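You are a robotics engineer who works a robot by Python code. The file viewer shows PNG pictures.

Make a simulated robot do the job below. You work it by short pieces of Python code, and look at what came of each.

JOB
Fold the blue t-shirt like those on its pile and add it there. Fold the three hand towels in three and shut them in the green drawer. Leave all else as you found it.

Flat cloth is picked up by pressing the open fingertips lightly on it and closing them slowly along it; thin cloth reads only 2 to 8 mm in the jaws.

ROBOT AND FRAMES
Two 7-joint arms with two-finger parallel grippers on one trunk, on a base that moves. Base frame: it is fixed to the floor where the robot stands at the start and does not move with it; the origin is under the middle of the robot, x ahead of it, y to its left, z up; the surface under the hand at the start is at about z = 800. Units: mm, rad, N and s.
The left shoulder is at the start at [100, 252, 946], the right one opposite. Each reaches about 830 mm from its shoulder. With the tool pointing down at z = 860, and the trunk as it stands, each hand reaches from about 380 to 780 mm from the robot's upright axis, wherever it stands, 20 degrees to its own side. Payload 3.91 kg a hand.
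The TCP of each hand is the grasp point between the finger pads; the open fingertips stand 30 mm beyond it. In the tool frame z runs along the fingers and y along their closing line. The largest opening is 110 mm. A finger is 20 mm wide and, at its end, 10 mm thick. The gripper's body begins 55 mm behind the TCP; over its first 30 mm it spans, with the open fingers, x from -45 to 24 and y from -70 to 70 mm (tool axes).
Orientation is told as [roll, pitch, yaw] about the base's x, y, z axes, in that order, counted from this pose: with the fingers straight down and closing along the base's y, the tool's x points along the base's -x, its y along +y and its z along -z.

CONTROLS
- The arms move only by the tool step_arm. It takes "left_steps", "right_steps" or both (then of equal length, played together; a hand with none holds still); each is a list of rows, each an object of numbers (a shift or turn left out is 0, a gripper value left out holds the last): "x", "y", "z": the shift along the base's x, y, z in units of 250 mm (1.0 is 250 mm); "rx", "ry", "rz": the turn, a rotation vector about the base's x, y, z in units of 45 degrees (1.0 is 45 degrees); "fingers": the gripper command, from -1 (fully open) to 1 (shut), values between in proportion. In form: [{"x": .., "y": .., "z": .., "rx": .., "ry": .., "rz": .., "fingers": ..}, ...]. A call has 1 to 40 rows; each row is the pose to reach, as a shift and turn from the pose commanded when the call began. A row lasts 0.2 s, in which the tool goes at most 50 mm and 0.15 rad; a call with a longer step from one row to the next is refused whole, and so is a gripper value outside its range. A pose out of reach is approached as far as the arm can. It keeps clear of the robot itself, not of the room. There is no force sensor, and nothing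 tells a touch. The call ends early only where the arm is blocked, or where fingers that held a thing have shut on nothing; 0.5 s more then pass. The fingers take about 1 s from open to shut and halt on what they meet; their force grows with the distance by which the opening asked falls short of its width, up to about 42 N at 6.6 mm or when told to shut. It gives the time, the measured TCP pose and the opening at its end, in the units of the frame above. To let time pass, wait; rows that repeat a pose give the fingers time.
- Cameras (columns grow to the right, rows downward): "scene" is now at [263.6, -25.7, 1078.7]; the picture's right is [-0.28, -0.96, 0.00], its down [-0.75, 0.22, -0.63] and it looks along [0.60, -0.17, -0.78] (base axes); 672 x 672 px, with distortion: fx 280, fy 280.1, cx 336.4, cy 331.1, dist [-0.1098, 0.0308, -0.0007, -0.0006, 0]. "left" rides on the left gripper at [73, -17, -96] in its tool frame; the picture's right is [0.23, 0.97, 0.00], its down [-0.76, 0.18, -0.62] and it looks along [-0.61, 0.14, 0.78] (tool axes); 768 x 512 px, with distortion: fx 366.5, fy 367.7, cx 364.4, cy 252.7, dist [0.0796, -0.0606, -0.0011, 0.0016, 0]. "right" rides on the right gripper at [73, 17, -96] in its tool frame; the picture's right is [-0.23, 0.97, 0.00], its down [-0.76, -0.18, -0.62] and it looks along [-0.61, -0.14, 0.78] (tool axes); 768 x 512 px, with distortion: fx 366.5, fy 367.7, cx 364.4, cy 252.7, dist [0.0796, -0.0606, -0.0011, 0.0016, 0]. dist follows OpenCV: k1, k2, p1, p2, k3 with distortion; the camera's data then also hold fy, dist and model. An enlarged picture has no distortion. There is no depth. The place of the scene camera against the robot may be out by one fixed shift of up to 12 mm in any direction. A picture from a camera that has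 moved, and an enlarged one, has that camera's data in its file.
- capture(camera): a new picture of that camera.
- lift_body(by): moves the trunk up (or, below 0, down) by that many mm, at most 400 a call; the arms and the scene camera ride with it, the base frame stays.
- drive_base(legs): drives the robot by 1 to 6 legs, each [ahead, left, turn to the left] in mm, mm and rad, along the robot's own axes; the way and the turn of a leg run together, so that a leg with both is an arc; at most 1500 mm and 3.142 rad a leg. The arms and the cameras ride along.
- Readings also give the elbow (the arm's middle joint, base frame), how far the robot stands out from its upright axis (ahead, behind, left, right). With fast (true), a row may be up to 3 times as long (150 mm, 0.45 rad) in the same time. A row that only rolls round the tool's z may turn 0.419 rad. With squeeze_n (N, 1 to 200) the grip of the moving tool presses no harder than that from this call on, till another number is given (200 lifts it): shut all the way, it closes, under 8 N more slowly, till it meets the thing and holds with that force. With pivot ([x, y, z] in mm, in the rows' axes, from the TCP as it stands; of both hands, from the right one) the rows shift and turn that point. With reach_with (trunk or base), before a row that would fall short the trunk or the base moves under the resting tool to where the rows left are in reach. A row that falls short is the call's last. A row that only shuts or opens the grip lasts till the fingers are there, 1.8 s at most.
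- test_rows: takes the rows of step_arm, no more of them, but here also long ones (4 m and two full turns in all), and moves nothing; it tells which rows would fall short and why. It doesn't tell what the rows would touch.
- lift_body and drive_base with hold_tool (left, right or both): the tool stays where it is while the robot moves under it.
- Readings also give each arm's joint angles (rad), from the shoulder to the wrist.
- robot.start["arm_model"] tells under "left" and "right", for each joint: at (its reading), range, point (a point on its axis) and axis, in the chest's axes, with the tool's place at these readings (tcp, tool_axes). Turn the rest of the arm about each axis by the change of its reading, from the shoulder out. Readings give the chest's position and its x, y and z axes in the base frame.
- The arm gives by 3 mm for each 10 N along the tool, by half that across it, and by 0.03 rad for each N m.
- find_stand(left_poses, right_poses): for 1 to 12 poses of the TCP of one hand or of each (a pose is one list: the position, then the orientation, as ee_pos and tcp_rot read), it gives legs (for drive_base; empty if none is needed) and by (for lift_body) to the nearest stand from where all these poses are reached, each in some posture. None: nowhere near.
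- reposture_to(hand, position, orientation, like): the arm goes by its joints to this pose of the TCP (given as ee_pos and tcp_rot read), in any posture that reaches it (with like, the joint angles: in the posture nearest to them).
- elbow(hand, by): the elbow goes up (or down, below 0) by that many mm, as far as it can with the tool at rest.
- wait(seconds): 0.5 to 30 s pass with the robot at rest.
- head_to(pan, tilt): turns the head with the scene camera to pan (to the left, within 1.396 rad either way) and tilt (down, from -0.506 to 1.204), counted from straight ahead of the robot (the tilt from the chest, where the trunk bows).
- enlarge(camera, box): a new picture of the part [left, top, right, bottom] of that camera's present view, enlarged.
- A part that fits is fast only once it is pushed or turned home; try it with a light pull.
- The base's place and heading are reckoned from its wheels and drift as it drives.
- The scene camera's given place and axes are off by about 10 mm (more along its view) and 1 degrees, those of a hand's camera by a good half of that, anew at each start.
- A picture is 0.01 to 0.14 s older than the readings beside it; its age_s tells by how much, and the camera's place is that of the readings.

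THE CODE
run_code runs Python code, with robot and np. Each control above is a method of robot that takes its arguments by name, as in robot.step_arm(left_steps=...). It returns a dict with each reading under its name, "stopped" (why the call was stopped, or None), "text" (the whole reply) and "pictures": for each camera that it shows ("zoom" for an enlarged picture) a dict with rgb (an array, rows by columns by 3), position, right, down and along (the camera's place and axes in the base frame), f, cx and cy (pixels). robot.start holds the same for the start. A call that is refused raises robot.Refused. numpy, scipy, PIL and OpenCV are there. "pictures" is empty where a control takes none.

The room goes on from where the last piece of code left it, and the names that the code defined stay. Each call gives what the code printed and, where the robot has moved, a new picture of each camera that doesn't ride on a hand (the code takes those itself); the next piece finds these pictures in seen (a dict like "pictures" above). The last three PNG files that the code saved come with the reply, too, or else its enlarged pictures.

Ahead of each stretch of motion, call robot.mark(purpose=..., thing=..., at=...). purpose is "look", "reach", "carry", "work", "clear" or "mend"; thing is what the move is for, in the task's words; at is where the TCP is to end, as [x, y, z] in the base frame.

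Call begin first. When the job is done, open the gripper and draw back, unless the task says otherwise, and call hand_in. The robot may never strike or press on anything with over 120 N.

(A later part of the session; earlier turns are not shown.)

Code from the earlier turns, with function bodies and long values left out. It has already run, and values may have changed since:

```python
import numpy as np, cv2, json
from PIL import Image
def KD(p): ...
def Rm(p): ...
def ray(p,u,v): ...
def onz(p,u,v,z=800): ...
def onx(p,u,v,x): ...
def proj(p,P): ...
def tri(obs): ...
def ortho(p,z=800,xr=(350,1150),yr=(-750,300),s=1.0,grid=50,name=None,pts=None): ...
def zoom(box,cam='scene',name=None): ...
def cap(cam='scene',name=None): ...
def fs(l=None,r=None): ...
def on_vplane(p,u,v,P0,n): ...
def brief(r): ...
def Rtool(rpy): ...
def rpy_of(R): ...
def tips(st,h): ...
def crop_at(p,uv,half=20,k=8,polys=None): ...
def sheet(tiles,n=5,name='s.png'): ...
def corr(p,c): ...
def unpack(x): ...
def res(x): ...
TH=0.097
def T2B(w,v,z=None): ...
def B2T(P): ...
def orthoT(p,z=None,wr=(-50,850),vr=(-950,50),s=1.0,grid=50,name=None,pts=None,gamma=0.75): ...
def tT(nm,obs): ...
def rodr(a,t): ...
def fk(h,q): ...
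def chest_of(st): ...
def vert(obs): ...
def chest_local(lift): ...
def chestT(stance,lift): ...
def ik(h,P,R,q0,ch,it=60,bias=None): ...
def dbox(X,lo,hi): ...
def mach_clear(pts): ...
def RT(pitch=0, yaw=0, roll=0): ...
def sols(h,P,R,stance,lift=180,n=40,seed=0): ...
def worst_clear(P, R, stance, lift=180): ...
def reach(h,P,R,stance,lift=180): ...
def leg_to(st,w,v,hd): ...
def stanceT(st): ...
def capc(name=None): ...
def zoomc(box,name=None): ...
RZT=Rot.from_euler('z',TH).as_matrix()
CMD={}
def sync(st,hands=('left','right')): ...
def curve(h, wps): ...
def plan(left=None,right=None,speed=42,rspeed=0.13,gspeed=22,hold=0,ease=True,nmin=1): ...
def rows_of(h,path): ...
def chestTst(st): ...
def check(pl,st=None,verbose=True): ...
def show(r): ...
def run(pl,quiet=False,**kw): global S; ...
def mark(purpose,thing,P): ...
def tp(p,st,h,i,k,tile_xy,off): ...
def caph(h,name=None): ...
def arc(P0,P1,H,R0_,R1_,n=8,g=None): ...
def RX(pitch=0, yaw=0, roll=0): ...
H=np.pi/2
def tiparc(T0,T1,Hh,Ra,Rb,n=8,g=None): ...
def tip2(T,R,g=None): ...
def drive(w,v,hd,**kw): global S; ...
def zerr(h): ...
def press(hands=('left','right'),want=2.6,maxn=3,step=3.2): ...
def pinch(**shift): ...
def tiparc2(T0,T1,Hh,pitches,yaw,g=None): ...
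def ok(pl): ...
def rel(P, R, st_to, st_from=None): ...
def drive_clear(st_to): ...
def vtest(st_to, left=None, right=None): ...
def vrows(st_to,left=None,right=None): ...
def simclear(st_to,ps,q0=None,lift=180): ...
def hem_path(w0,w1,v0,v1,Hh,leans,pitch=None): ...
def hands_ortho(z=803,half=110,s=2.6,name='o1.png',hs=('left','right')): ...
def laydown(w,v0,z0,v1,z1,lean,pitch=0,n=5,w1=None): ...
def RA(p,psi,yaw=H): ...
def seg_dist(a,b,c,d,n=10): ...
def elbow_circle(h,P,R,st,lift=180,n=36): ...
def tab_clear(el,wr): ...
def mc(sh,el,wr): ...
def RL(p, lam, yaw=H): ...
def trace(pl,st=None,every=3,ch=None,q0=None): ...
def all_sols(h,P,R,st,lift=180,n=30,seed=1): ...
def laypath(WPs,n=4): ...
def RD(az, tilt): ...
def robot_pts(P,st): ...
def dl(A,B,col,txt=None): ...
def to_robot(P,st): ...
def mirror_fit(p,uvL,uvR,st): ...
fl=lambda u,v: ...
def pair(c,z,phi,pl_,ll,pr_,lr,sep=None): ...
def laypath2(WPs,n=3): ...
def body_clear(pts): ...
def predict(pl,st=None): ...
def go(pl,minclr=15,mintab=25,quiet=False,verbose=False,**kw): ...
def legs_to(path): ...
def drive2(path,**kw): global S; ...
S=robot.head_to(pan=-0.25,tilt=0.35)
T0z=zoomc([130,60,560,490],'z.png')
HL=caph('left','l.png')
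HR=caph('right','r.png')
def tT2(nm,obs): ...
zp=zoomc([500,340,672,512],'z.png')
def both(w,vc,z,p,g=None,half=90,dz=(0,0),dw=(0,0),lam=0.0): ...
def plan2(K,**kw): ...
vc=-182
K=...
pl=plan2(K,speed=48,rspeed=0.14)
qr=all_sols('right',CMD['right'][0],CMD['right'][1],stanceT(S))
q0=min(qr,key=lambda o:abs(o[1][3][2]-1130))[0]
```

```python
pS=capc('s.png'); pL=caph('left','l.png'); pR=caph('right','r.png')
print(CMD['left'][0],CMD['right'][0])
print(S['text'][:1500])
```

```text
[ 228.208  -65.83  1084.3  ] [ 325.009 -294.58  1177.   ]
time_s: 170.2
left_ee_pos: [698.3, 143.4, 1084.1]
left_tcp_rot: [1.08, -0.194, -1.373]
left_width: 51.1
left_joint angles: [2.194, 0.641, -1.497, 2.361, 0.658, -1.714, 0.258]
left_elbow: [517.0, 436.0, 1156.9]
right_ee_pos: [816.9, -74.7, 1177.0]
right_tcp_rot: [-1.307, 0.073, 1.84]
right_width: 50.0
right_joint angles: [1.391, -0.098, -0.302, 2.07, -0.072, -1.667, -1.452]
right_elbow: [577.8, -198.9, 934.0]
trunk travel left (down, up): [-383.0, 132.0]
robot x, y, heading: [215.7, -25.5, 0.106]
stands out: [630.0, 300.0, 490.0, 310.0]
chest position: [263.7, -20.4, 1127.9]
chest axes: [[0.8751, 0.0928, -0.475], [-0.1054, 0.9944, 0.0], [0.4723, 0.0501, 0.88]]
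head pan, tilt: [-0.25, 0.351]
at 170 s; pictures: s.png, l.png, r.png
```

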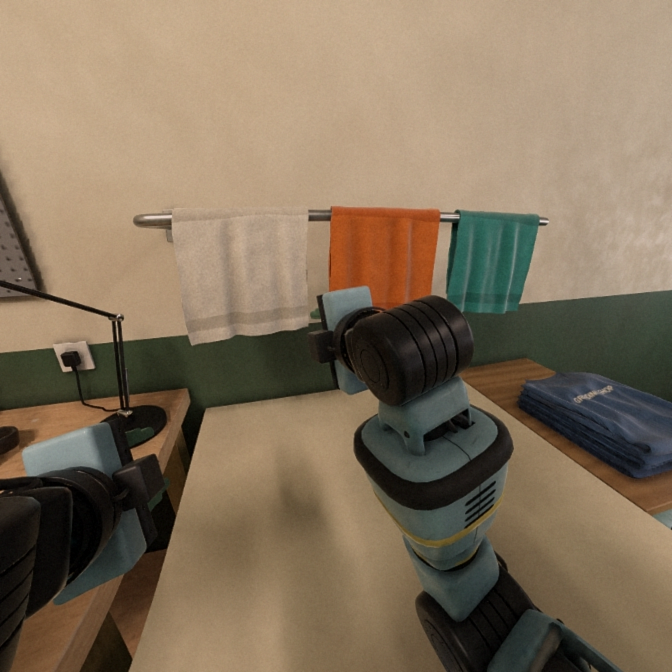

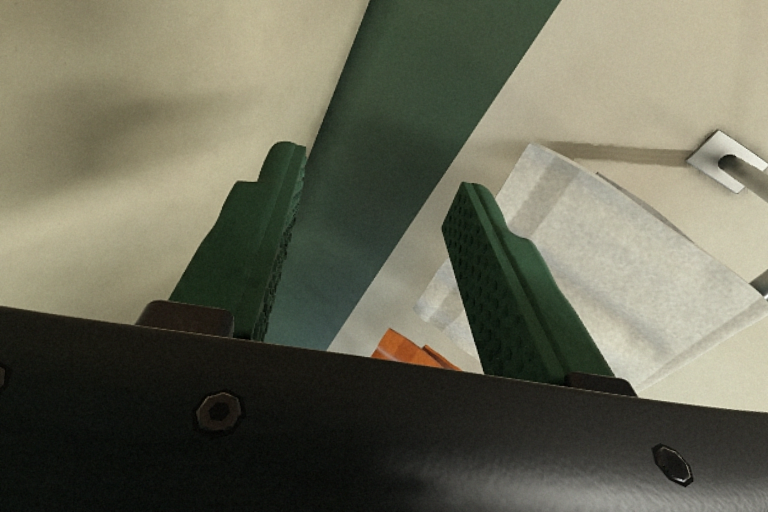

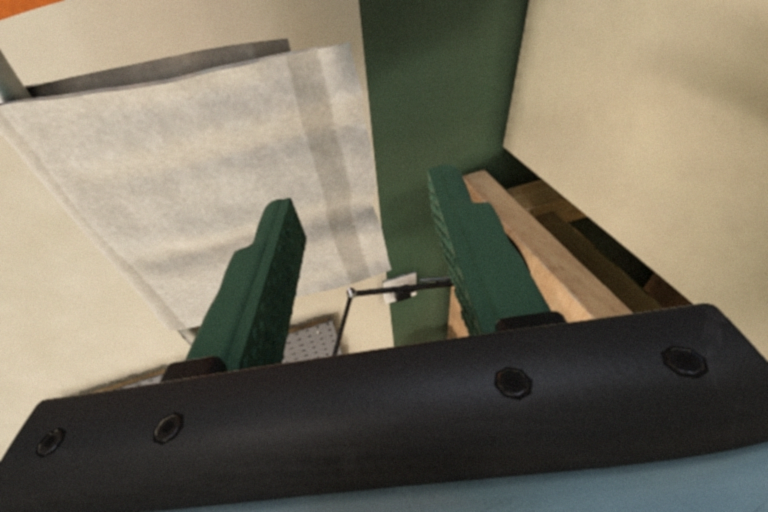

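```python
mark('reach','white hand towel',(504,-272,1150))
S=robot.elbow(hand='right',by=215); print(S['text'][:300]); show(S)
vc=-182
K=[both(440,vc,1080,2.0,50,dz=(0,10))]
pl=plan2(K); print(predict(pl)); print(ok(pl)); trace(pl)
```

```text
time_s: 172.5
left_ee_pos: [698.4, 143.5, 1084.2]
left_tcp_rot: [1.08, -0.194, -1.373]
left_width: 51.1
left_joint angles: [2.203, 0.639, -1.489, 2.361, 0.67, -1.719, 0.255]
left_elbow: [517.0, 436.0, 1155.2]
right_ee_pos: [816.8, -74.8, 1177.3]
right_tcp_rot: [-1.307, 0.07, 1.838]
right_width: 50.0
t 172.5 stopped None
left [ 228.6  -66.6 1084.2] err [ 0.4 -0.7 -0.1] rerr 0.002 w 51.1 elbow [  76.  242. 1155.] q [ 2.2   0.64 -1.49  2.36  0.67 -1.72  0.26] 
right [ 325.3 -295.3 1177.3] err [ 0.3 -0.7  0.3] rerr 0.003 w 50.0 elbow [  83. -614. 1146.] q [ 2.15  0.65 -1.31  2.07  0.54 -1.4  -0.38] clr 334
stance [-268.16  -188.032    0.007] chest z 1124.7
{'left': {'n': 9, 'mach': 836, 'table': 65, 'err': 0, 'elbow': [114.0, 168.0, 1096.0], 'q': [2.04, 0.39, -1.92, 1.61, -0.57, -1.42, 0.47]}, 'right': {'n': 9, 'mach': 336, 'table': 139, 'err': 0, 'elbow': [104.0, -548.0, 1027.0], 'q': [1.78, 0.43, -1.53, 1.62, -0.74, -1.27, 0.22]}}
(True, 'every row is in reach')
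left
  0 [ 238.  -67. 1083.] [ 2.2   0.63 -1.52  2.35  0.59 -1.71  0.25] el [  78.  240. 1153.] wr [  65.  -68. 1163.] 0 837
  3 [ 308.  -77. 1077.] [ 2.15  0.57 -1.72  2.16  0.08 -1.59  0.25] el [  90.  223. 1133.] wr [ 119.  -82. 1093.] 0 840
  6 [ 383.  -88. 1070.] [ 2.08  0.46 -1.87  1.81 -0.4  -1.46  0.38] el [ 106.  189. 1108.] wr [ 200.  -90. 1017.] 0 863
  8 [ 413.  -92. 1068.] [ 2.04  0.39 -1.92  1.61 -0.57 -1.42  0.47] el [ 114.  168. 1096.] wr [240. -92. 988.] 0 879
right
  0 [ 330. -293. 1172.] [ 2.13  0.64 -1.32  2.07  0.46 -1.38 -0.35] el [  85. -613. 1140.] wr [ 146. -320. 1214.] 0 336
  3 [ 363. -285. 1134.] [ 1.98  0.59 -1.43  2.   -0.04 -1.31 -0.16] el [  94. -598. 1093.] wr [ 174. -302. 1127.] 0 348
  6 [ 398. -276. 1094.] [ 1.83  0.49 -1.51  1.76 -0.56 -1.27  0.09] el [ 101. -567. 1043.] wr [ 218. -281. 1034.] 0 368
  8 [ 413. -272. 1078.] [ 1.78  0.43 -1.53  1.62 -0.74 -1.27  0.22] el [ 104. -548. 1027.] wr [ 240. -272.  998.] 0 378
at 172 s; pictures: scene
```

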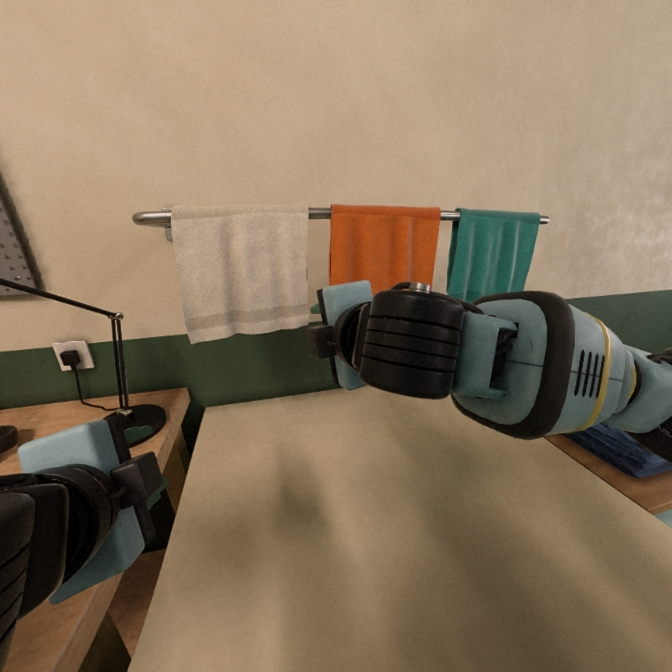

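```python
mark('reach','white hand towel',(504,-182,1150))
go(pl)
pL=caph('left','l.png'); pR=caph('right','r.png')
```

```text
t 174.8 stopped None
left [ 413.2  -93.1 1067.7] err [ 0.5 -1.1  0.2] rerr 0.005 w 51.1 elbow [ 113.  166. 1099.] q [ 2.04  0.39 -1.92  1.6  -0.57 -1.42  0.48] 
right [ 413.  -272.7 1077.2] err [ 0.3 -0.7 -0.3] rerr 0.005 w 50.0 elbow [ 102. -548. 1027.] q [ 1.77  0.43 -1.53  1.61 -0.75 -1.26  0.22] clr 378
stance [-268.16  -188.032    0.009] chest z 1128.3
at 175 s; pictures: scene, l.png, r.png
```

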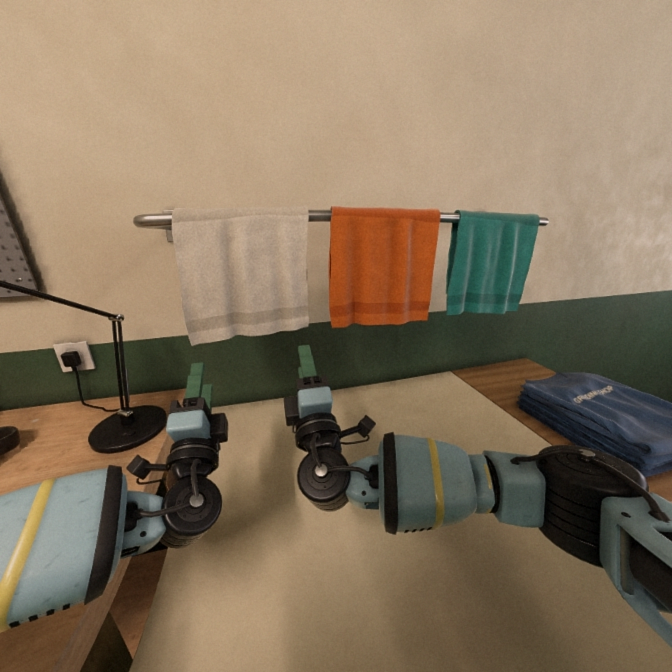

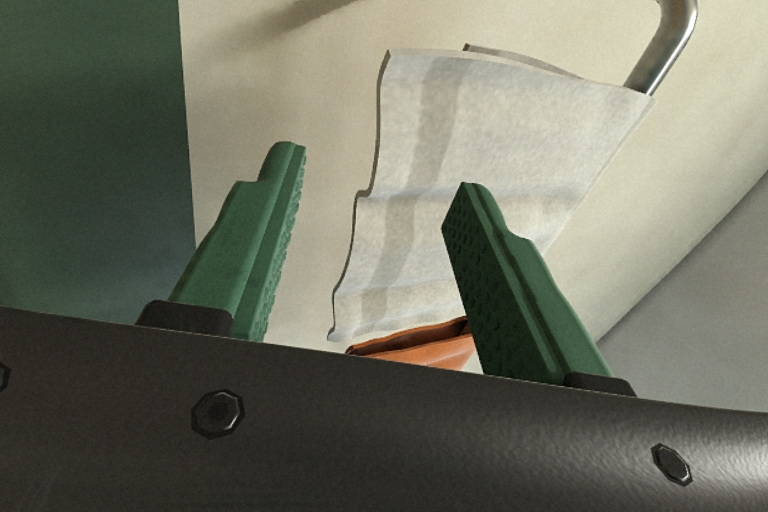

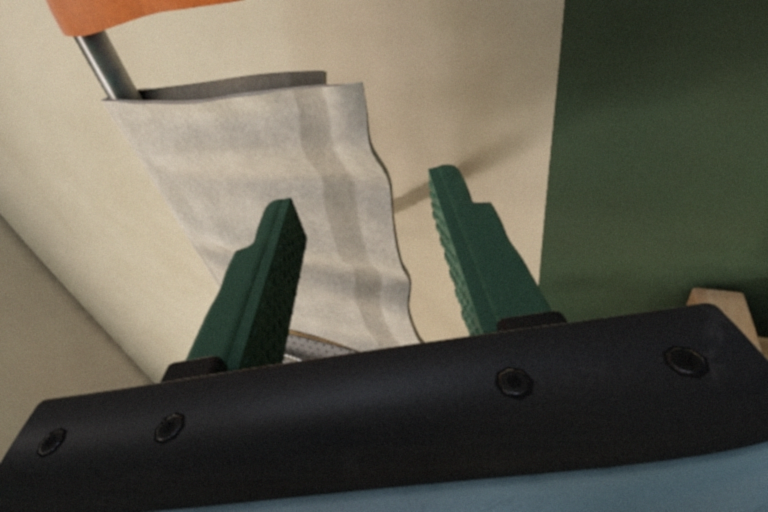

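```python
pS=capc()
z1=zoomc([150,190,330,370],'z1.png'); print(z1['rgb'].shape)
```

```text
(672, 672, 3)
at 175 s; pictures: z1.png
```

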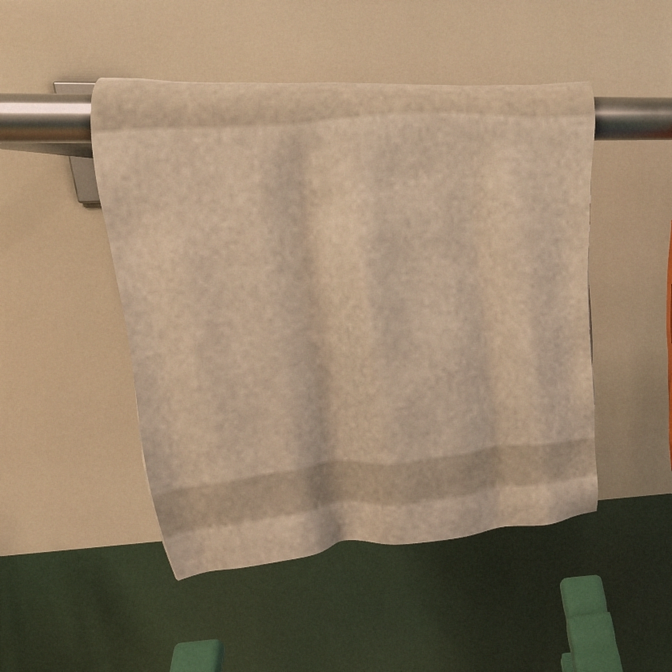

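```python
BL=tT2('BL',[(z1,177,579),(pL,389,50)])
BR=tT2('BR',[(z1,597,511),(pR,362,83),(pL,331,340)])
BR=tT2('BR',[(z1,597,511),(pR,362,83)])
# back flap corners on the plane v=const
nv=np.array([-np.sin(TH),np.cos(TH),0])
print('back L',B2T(on_vplane(pL,466,45,T2B(520,BL[1],1100),nv)).round())
print('back R',B2T(on_vplane(pR,325,71,T2B(520,BR[1],1100),nv)).round())
for (u,v) in [(381,85),(379,120),(376,160),(371,190)]:
    for vv in (-92,-110,-130): print((u,v),vv,B2T(on_vplane(pL,u,v,T2B(520,vv,1100),nv)).round(),end=' ')
    print()
for (u,v) in [(366,105),(369,130),(376,155),(388,180)]:
    for vv in (-272,-255,-235): print((u,v),vv,B2T(on_vplane(pR,u,v,T2B(520,vv,1100),nv)).round(),end=' ')
    print()
```

```text
BL [ 512.  -65. 1113.] [0.7 0.7]
BR [ 519. -295. 1126.] [2.2 5.  3.6]
BR [ 524. -295. 1125.] [2.8 2.8]
back L [ 555.  -65. 1189.]
back R [ 548. -295. 1160.]
(381, 85) -92 [ 551.  -92. 1135.] (381, 85) -110 [ 612. -110. 1171.] (381, 85) -130 [ 679. -130. 1211.] 
(379, 120) -92 [ 499.  -92. 1109.] (379, 120) -110 [ 544. -110. 1136.] (379, 120) -130 [ 595. -130. 1167.] 
(376, 160) -92 [ 461.  -92. 1088.] (376, 160) -110 [ 495. -110. 1110.] (376, 160) -130 [ 532. -130. 1134.] 
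(371, 190) -92 [ 441.  -92. 1076.] (371, 190) -110 [ 468. -110. 1094.] (371, 190) -130 [ 499. -130. 1114.] 
(366, 105) -272 [ 553. -272. 1139.] (366, 105) -255 [ 604. -255. 1167.] (366, 105) -235 [ 664. -235. 1199.] 
(369, 130) -272 [ 513. -272. 1119.] (369, 130) -255 [ 555. -255. 1142.] (369, 130) -235 [ 604. -235. 1169.] 
(376, 155) -272 [ 484. -272. 1102.] (376, 155) -255 [ 519. -255. 1121.] (376, 155) -235 [ 559. -235. 1143.] 
(388, 180) -272 [ 461. -272. 1087.] (388, 180) -255 [ 491. -255. 1102.] (388, 180) -235 [ 525. -235. 1120.]
at 175 s; pictures: none, as the robot has not moved
```

```python
vc=-180
dw=(0,9); dz=(0,9)
mark('reach','white hand towel',(489,-180,1130))
pl=plan2([both(528,vc,1128,2.2,50,dz=dz,dw=dw)],speed=35)
p2=None
go(pl,quiet=True)
pl=plan2([both(513,vc,1148,2.2,0,dz=dz,dw=dw)],gspeed=11,ease=False,hold=1)
go(pl)
pL=caph('left','l.png'); pR=caph('right','r.png')
```

```text
t 178.0 stopped None
left [ 488.8  -90.5 1129.8] err [ 0.1 -0.5 -0.5] rerr 0.002 w 2.7 elbow [ 126.  118. 1105.] q [ 2.05  0.24 -1.89  1.14 -0.72 -1.25  0.68] 
right [ 498.  -269.9 1139.4] err [0.3 0.1 0.1] rerr 0.002 w 3.6 elbow [ 125. -485. 1056.] q [ 1.87  0.24 -1.52  1.1  -0.97 -1.08  0.52] clr 391
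stance [-268.16  -188.032    0.009] chest z 1127.7
at 179 s; pictures: scene, l.png, r.png
```

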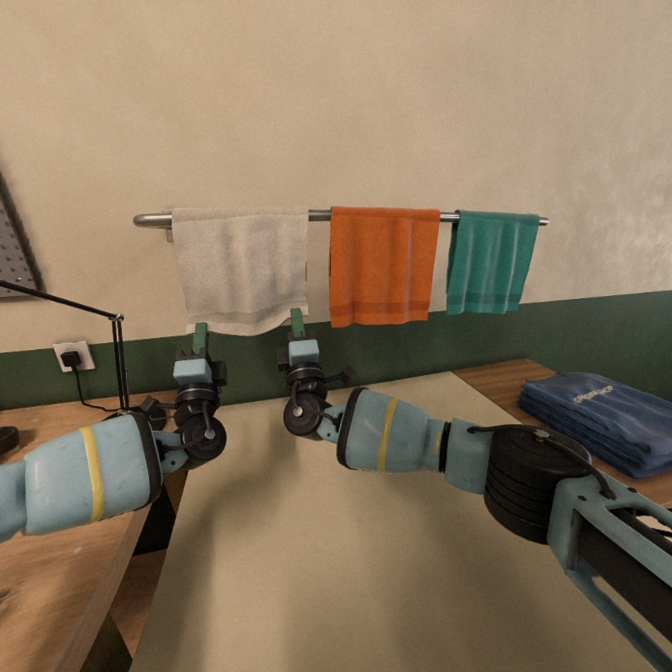

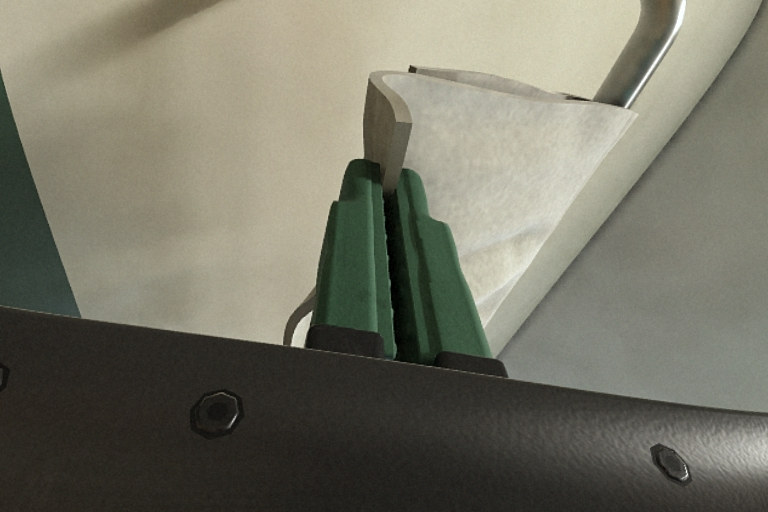

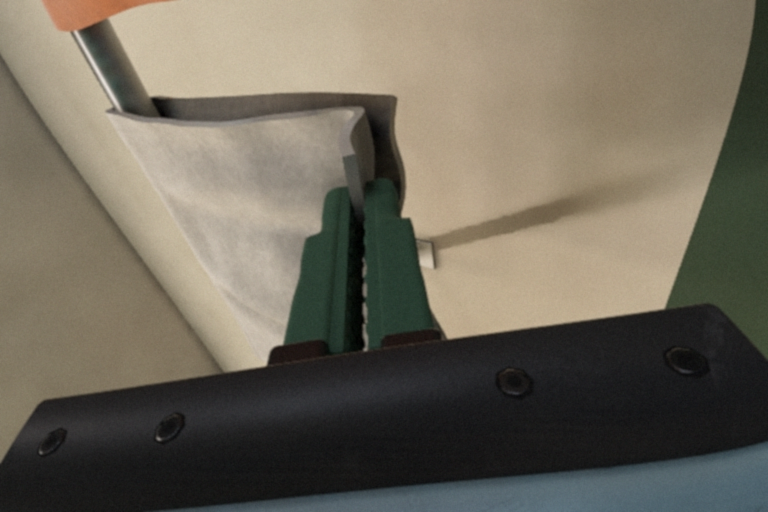

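```python
mark('carry','white hand towel',(200,-180,1255))
K=[both(400,vc,1185,1.8,0,half=92,dz=(0,3),dw=(0,3)),both(225,vc,1235,1.1,0,half=93)]
pl=plan2(K,speed=36)
go(pl,verbose=True)
pL=caph('left','l.png'); pR=caph('right','r.png')
```

```text
{'left': {'n': 11, 'mach': 820, 'table': 100, 'err': 0, 'elbow': [55.0, 213.0, 1268.0], 'q': [2.56, 0.54, -1.3, 2.17, 1.11, -1.79, -0.07]}, 'right': {'n': 11, 'mach': 358, 'table': 179, 'err': 0, 'elbow': [74.0, -569.0, 1259.0], 'q': [2.51, 0.49, -1.25, 2.16, 1.07, -1.86, -0.07]}}
t 181.3 stopped None
left [ 197.8  -87.9 1248.2] err [-0.4 -0.9 -0.4] rerr 0.006 w 2.7 elbow [  49.  216. 1276.] q [ 2.6   0.55 -1.34  2.17  1.12 -1.76 -0.05] 
right [ 198.6 -273.2 1248.2] err [ 0.3 -0.2 -0.4] rerr 0.002 w 3.3 elbow [  94. -555. 1226.] q [ 2.38  0.44 -1.11  2.16  0.98 -1.98 -0.15] clr 372
stance [-268.16  -188.032    0.009] chest z 1127.8
at 182 s; pictures: scene, l.png, r.png
```

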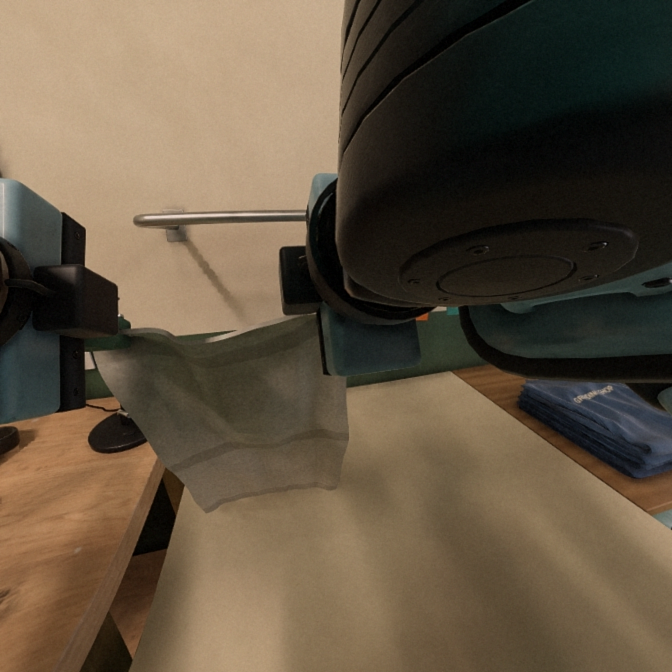

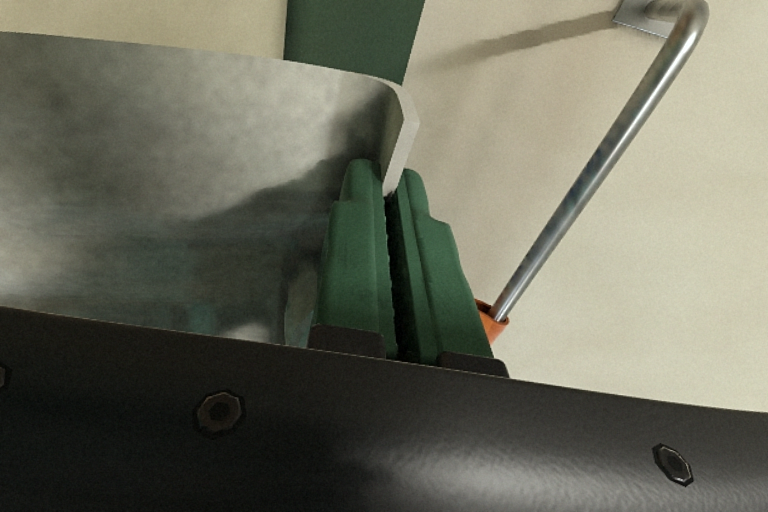

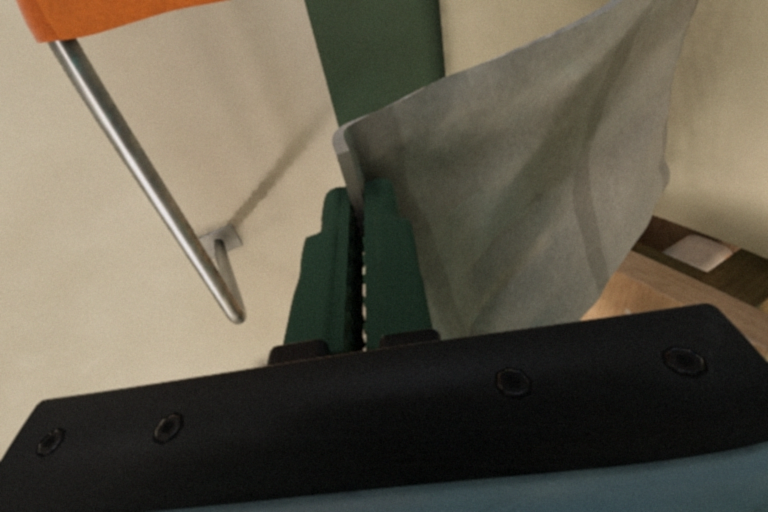

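```python
import time
time.sleep(1.0)
pS=capc('s.png'); z1=zoomc([70,290,370,590],'z1.png')
print(S['time_s'])
```

```text
181.3
at 186 s; pictures: s.png, z1.png
```

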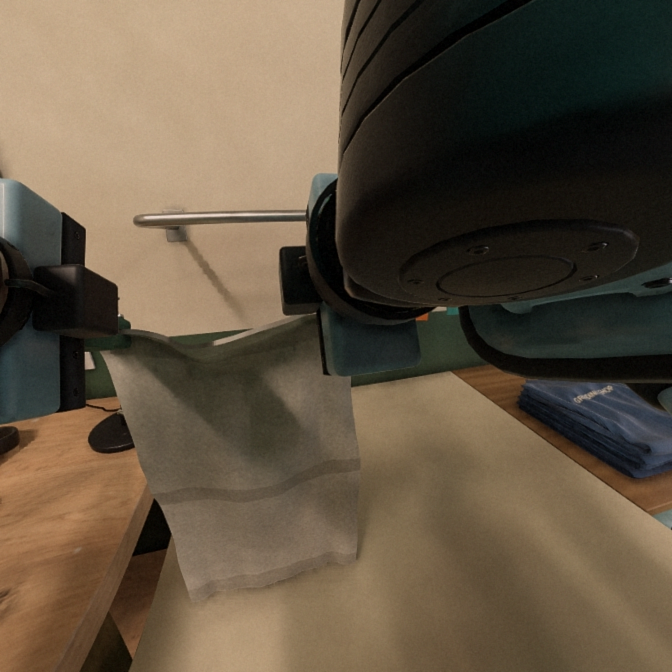

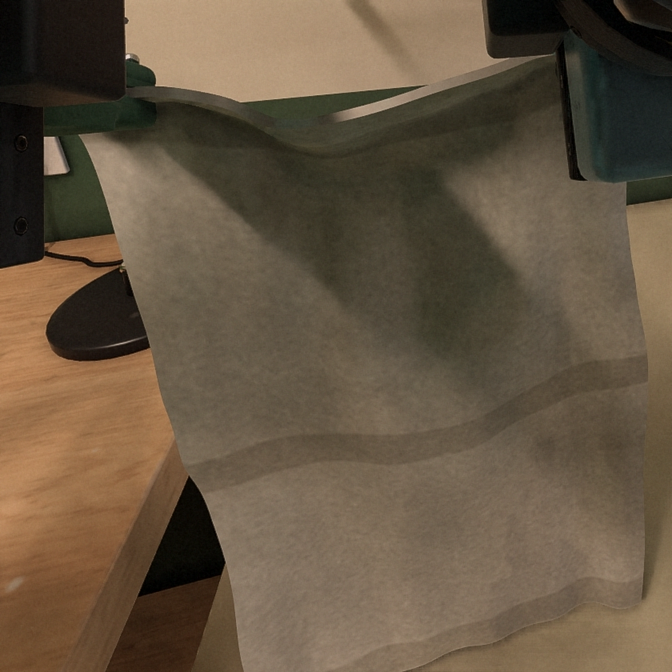

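```python
z2=zoomc([160,470,380,670],'z2.png')
nw=np.array([np.cos(TH),np.sin(TH),0])
for (u,v) in [(192,599),(357,558)]:
    print(B2T(onz(pS,u,v,799)).round(), [B2T(on_vplane(pS,u,v,T2B(w,0,0),nw)).round() for w in (215,235,255)])
pL=caph('left','l.png'); pR=caph('right','r.png')
```

```text
[244. -56. 799.] [array([215., -73., 853.]), array([235., -61., 816.]), array([255., -49., 779.])]
[ 242. -319.  799.] [array([ 215., -309.,  848.]), array([ 235., -316.,  811.]), array([ 255., -324.,  774.])]
at 187 s; pictures: z2.png, l.png, r.png
```

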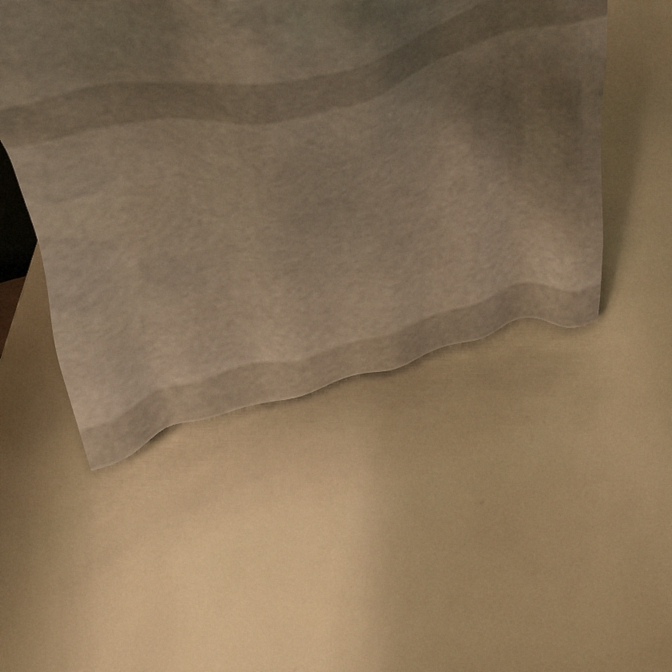

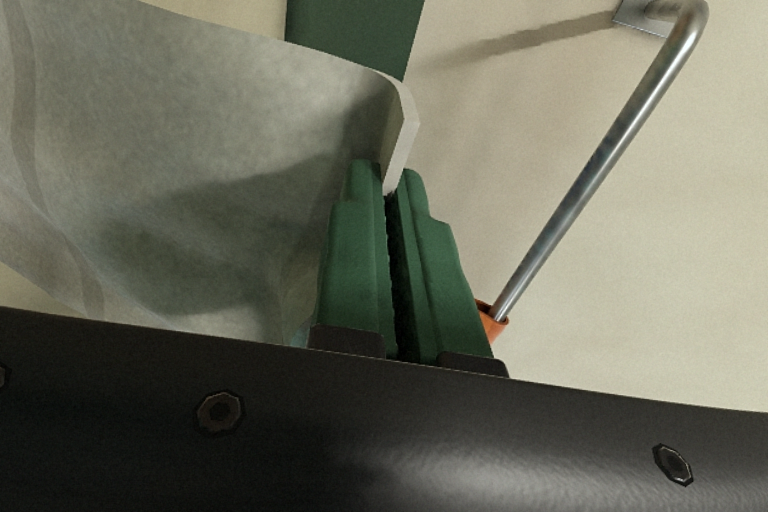

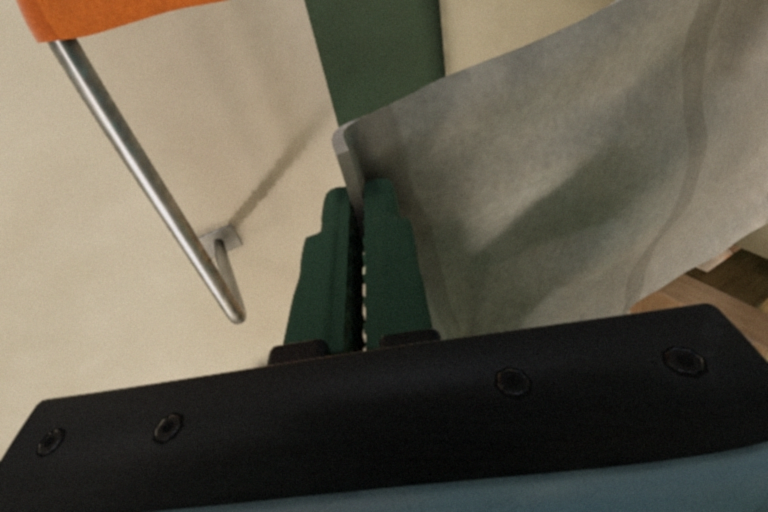

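```python
mark('carry','white hand towel',(60,-155,985))
vc=-155
K=[both(275,-168,1258,1.15,0,half=95),both(345,vc,1250,1.15,0,half=96),both(335,vc,1228,1.1,0,half=96),both(190,vc,1092,0.7,0,half=96),both(62,vc,960,0.15,0,half=96)]
pl=plan2(K,speed=30)
print(predict(pl),ok(pl))
```

```text
{'left': {'n': 19, 'mach': 827, 'table': 189, 'err': 0, 'elbow': [74.0, 245.0, 1155.0], 'q': [2.18, 0.65, -1.44, 2.46, 1.64, -1.66, 0.23]}, 'right': {'n': 19, 'mach': 374, 'table': 226, 'err': 0, 'elbow': [120.0, -531.0, 1085.0], 'q': [1.93, 0.37, -1.23, 2.35, 1.54, -1.92, 0.37]}} (True, 'every row is in reach')
at 187 s; pictures: scene
```

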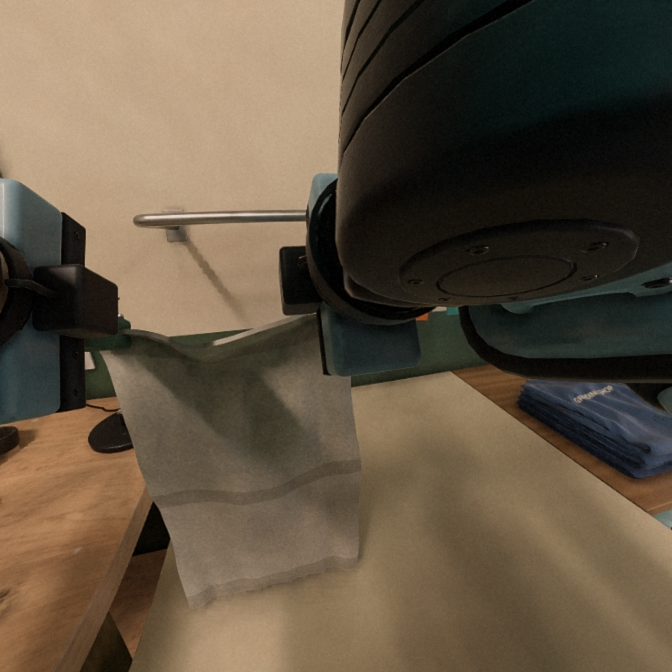

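```python
K=[both(285,-166,1255,1.15,0,half=95),both(350,vc,1248,1.15,0,half=96),both(325,vc,1216,1.1,0,half=96),both(190,vc,1085,0.7,0,half=96),both(62,vc,955,0.15,0,half=96)]
pl=plan2(K,speed=28)
go(pl)
S=robot.head_to(pan=0.0,tilt=0.9)
pS=capc('s.png'); orthoT(pS,z=800,wr=(-50,450),vr=(-400,50),s=1.6,name='o1.png');
pL=caph('left','l.png')
```

```text
t 191.9 stopped None
left [ 58.2 -60.  985.3] err [ 0.7 -1.   0.6] rerr 0.006 w 2.7 elbow [  75.  245. 1151.] q [ 2.17  0.65 -1.45  2.46  1.62 -1.65  0.23] 
right [  57.6 -251.6  984.9] err [ 0.1 -0.6  0.2] rerr 0.005 w 3.2 elbow [ 113. -547. 1159.] q [ 2.18  0.43 -1.47  2.35  1.61 -1.66  0.37] clr 379
stance [-268.26  -188.022    0.009] chest z 1128.2
at 193 s; pictures: scene, s.png, o1.png, l.png
```

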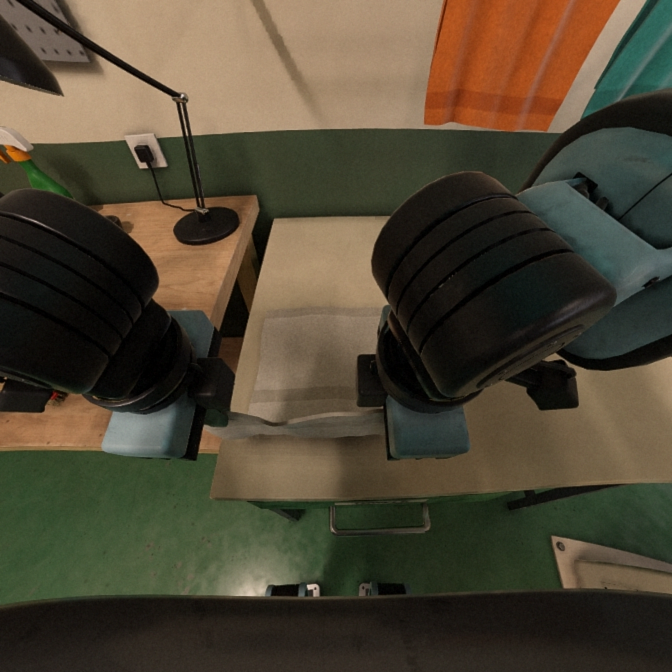

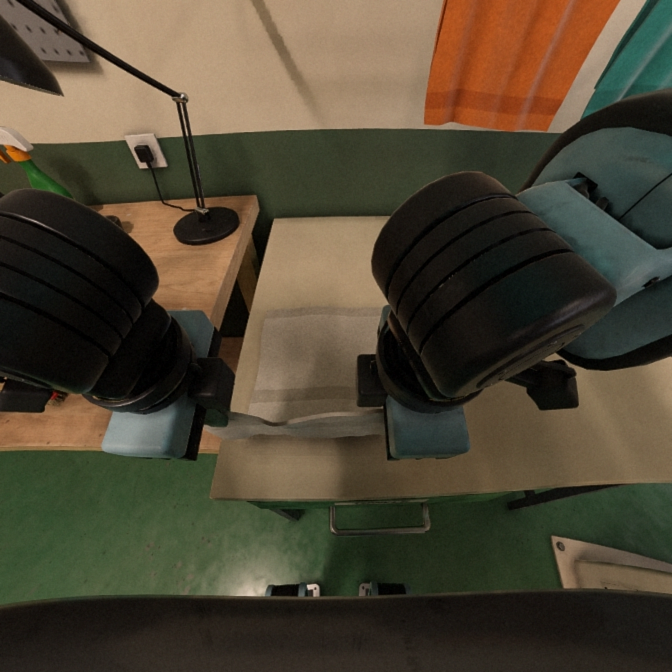

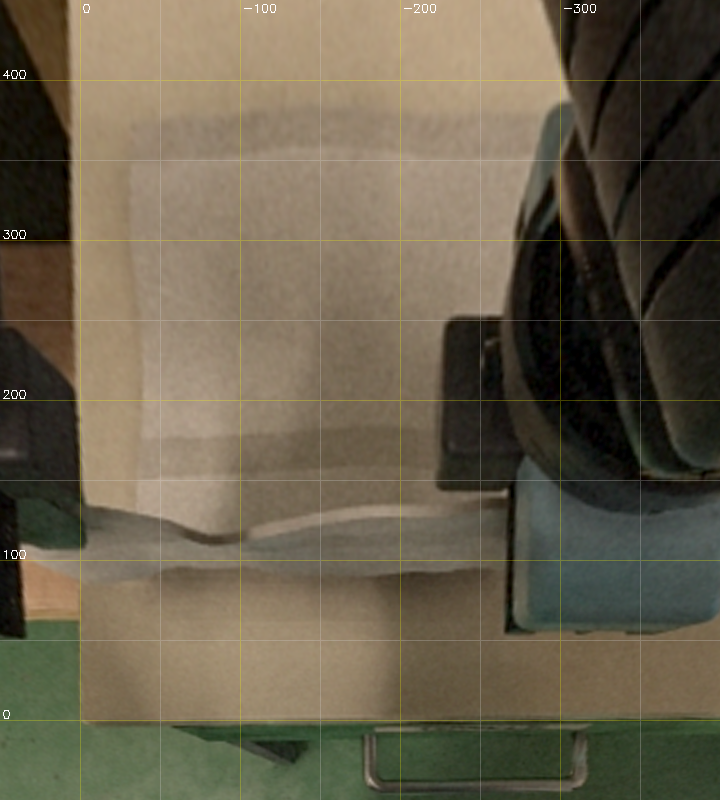

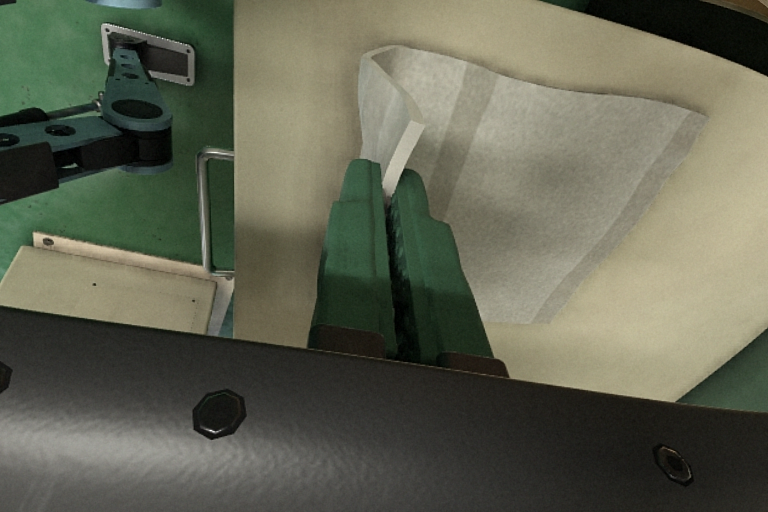

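```python
pR=caph('right')
a=orthoT(pL,z=800,wr=(0,420),vr=(-340,0),s=1.8,grid=20); b=orthoT(pR,z=800,wr=(0,420),vr=(-340,0),s=1.8,grid=20)
Image.fromarray(np.hstack([a,b])).save('o1.png')
K=[both(66,vc,915,0,0,half=96),both(118,vc,895,-0.2,0,half=96),both(160,vc,855,-0.38,0,half=96),both(180,vc,815,-0.45,0,half=96),both(215,vc,850,-0.4,30,half=96),both(366,vc-7,830,-0.07,40,half=100),both(366,vc-7,796,-0.07,40,half=100)]
pl=plan2(K); print(predict(pl),ok(pl))
```

```text
{'left': {'n': 14, 'mach': 838, 'table': 66, 'err': 0, 'elbow': [124.0, 100.0, 1066.0], 'q': [1.91, 0.19, -1.62, 0.85, 1.55, -1.47, -0.92]}, 'right': {'n': 14, 'mach': 374, 'table': 156, 'err': 0, 'elbow': [130.0, -434.0, 1065.0], 'q': [1.91, 0.08, -1.63, 0.76, 1.56, -1.47, -0.88]}} (True, 'every row is in reach')
at 193 s; pictures: scene, o1.png
```

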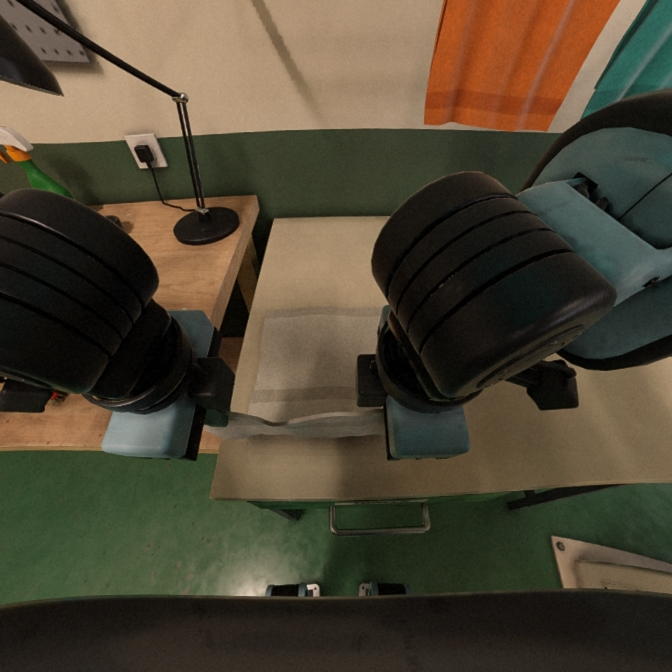

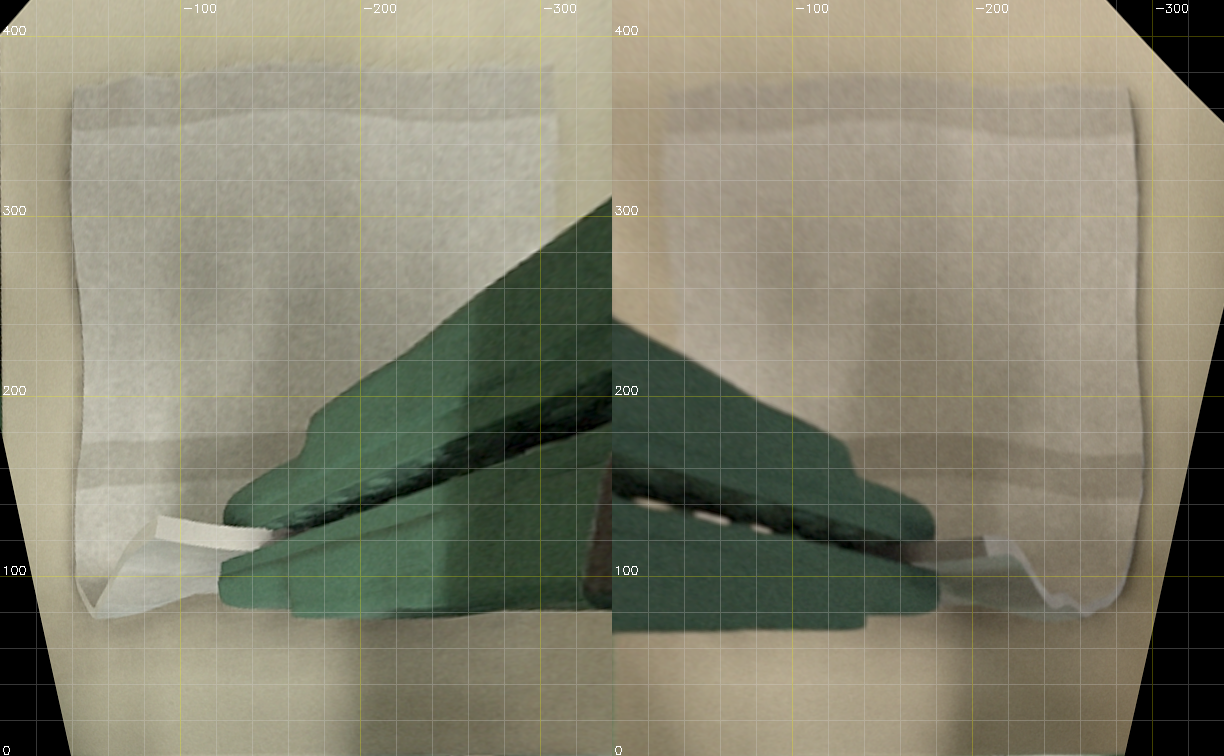

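```python
vc=-165
mark('work','white hand towel',(192,-165,842))
K=[both(66,-159,915,0,0,half=96),both(118,-163,895,-0.2,0,half=96),both(158,vc,855,-0.38,0,half=96),both(177,vc,816,-0.45,0,half=96)]
go(plan2(K,speed=30),quiet=True)
mark('clear','white hand towel',(330,-165,885))
K=[both(179,vc,817,-0.45,28,half=96),both(205,vc,838,-0.42,36,half=96),both(255,vc,862,-0.3,40,half=98),both(335,vc,852,-0.1,40,half=100)]
go(plan2(K,speed=36,gspeed=14))
pL=caph('left'); pR=caph('right'); pS=capc()
a=orthoT(pL,z=801,wr=(0,420),vr=(-340,0),s=1.8,grid=20); b=orthoT(pR,z=801,wr=(0,420),vr=(-340,0),s=1.8,grid=20)
Image.fromarray(np.hstack([a,b])).save('o1.png'); orthoT(pS,z=803,wr=(-50,450),vr=(-400,50),s=1.6,name='o2.png');
```

```text
t 197.9 stopped None
left [338.1 -66.6 882.1] err [ 0.1 -1.6  0.2] rerr 0.003 w 39.6 elbow [ 122.  132. 1092.] q [ 1.98  0.29 -1.58  1.09  1.59 -1.58 -0.78] 
right [ 338.4 -265.5  882.3] err [ 0.4 -0.5  0.4] rerr 0.004 w 39.4 elbow [ 131. -475. 1092.] q [ 1.99  0.2  -1.58  1.03  1.59 -1.57 -0.73] clr 391
stance [-268.16  -188.032    0.009] chest z 1127.8
at 198 s; pictures: scene, o1.png, o2.png
```

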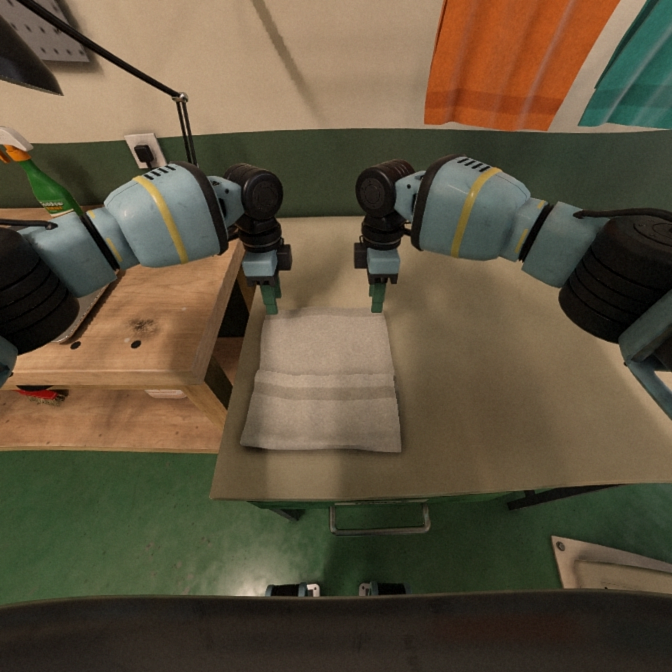

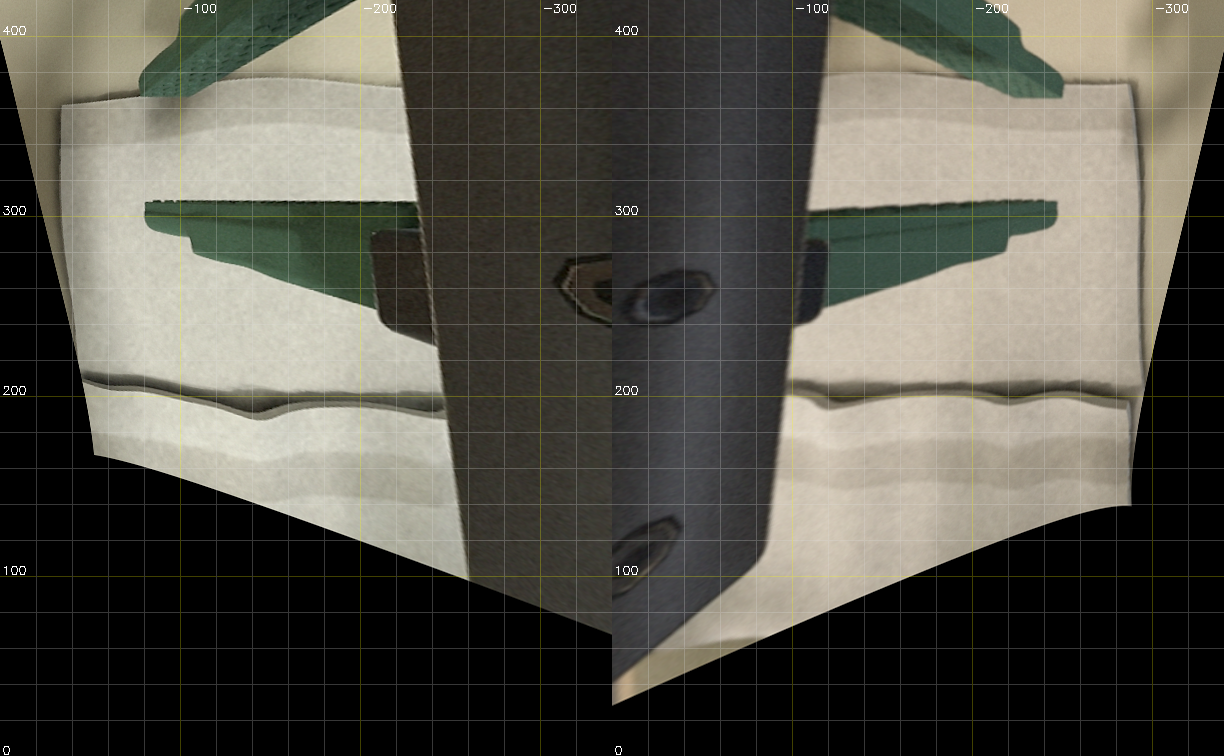

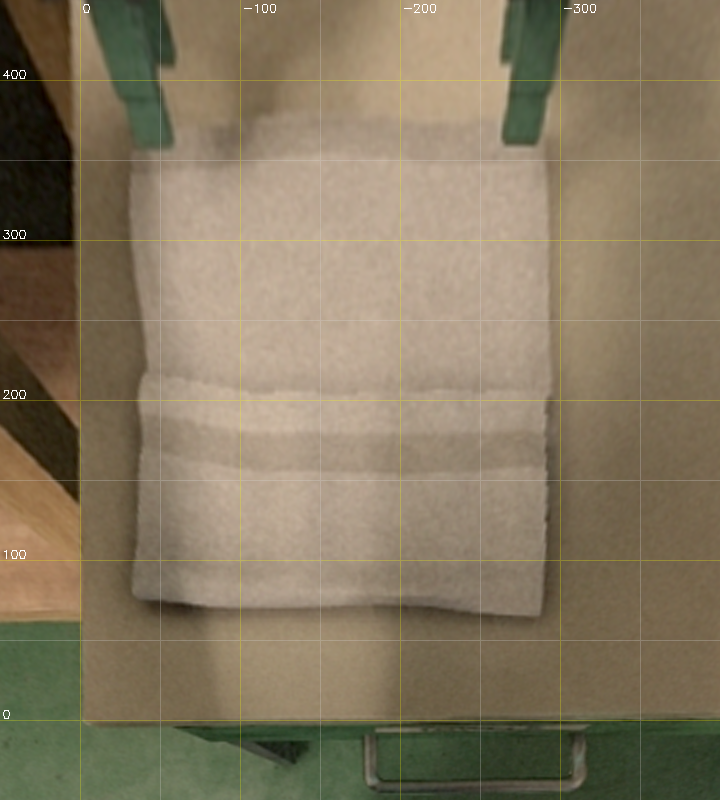

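```python
mark('reach','white hand towel',(350,-165,828))
def pr_(w,v,z,p,h,g=None): return tip2((w,v,z),RL(p,0,-H if h=='left' else H),g)
pl=plan(left=[pr_(349,-63,815,-0.07,'left',40),pr_(349,-63,798,-0.07,'left',40)],right=[pr_(357,-263,815,-0.07,'right',40),pr_(357,-263,797,-0.07,'right',40)],speed=20,hold=1)
go(pl,quiet=True)
press(want=2.2)
hands_ortho(z=801,half=70,s=4.2)
```

```text
press {'left': (827.5, np.float64(2.8)), 'right': (826.7, np.float64(3.0))}
at 200 s; pictures: scene, o1.png
```

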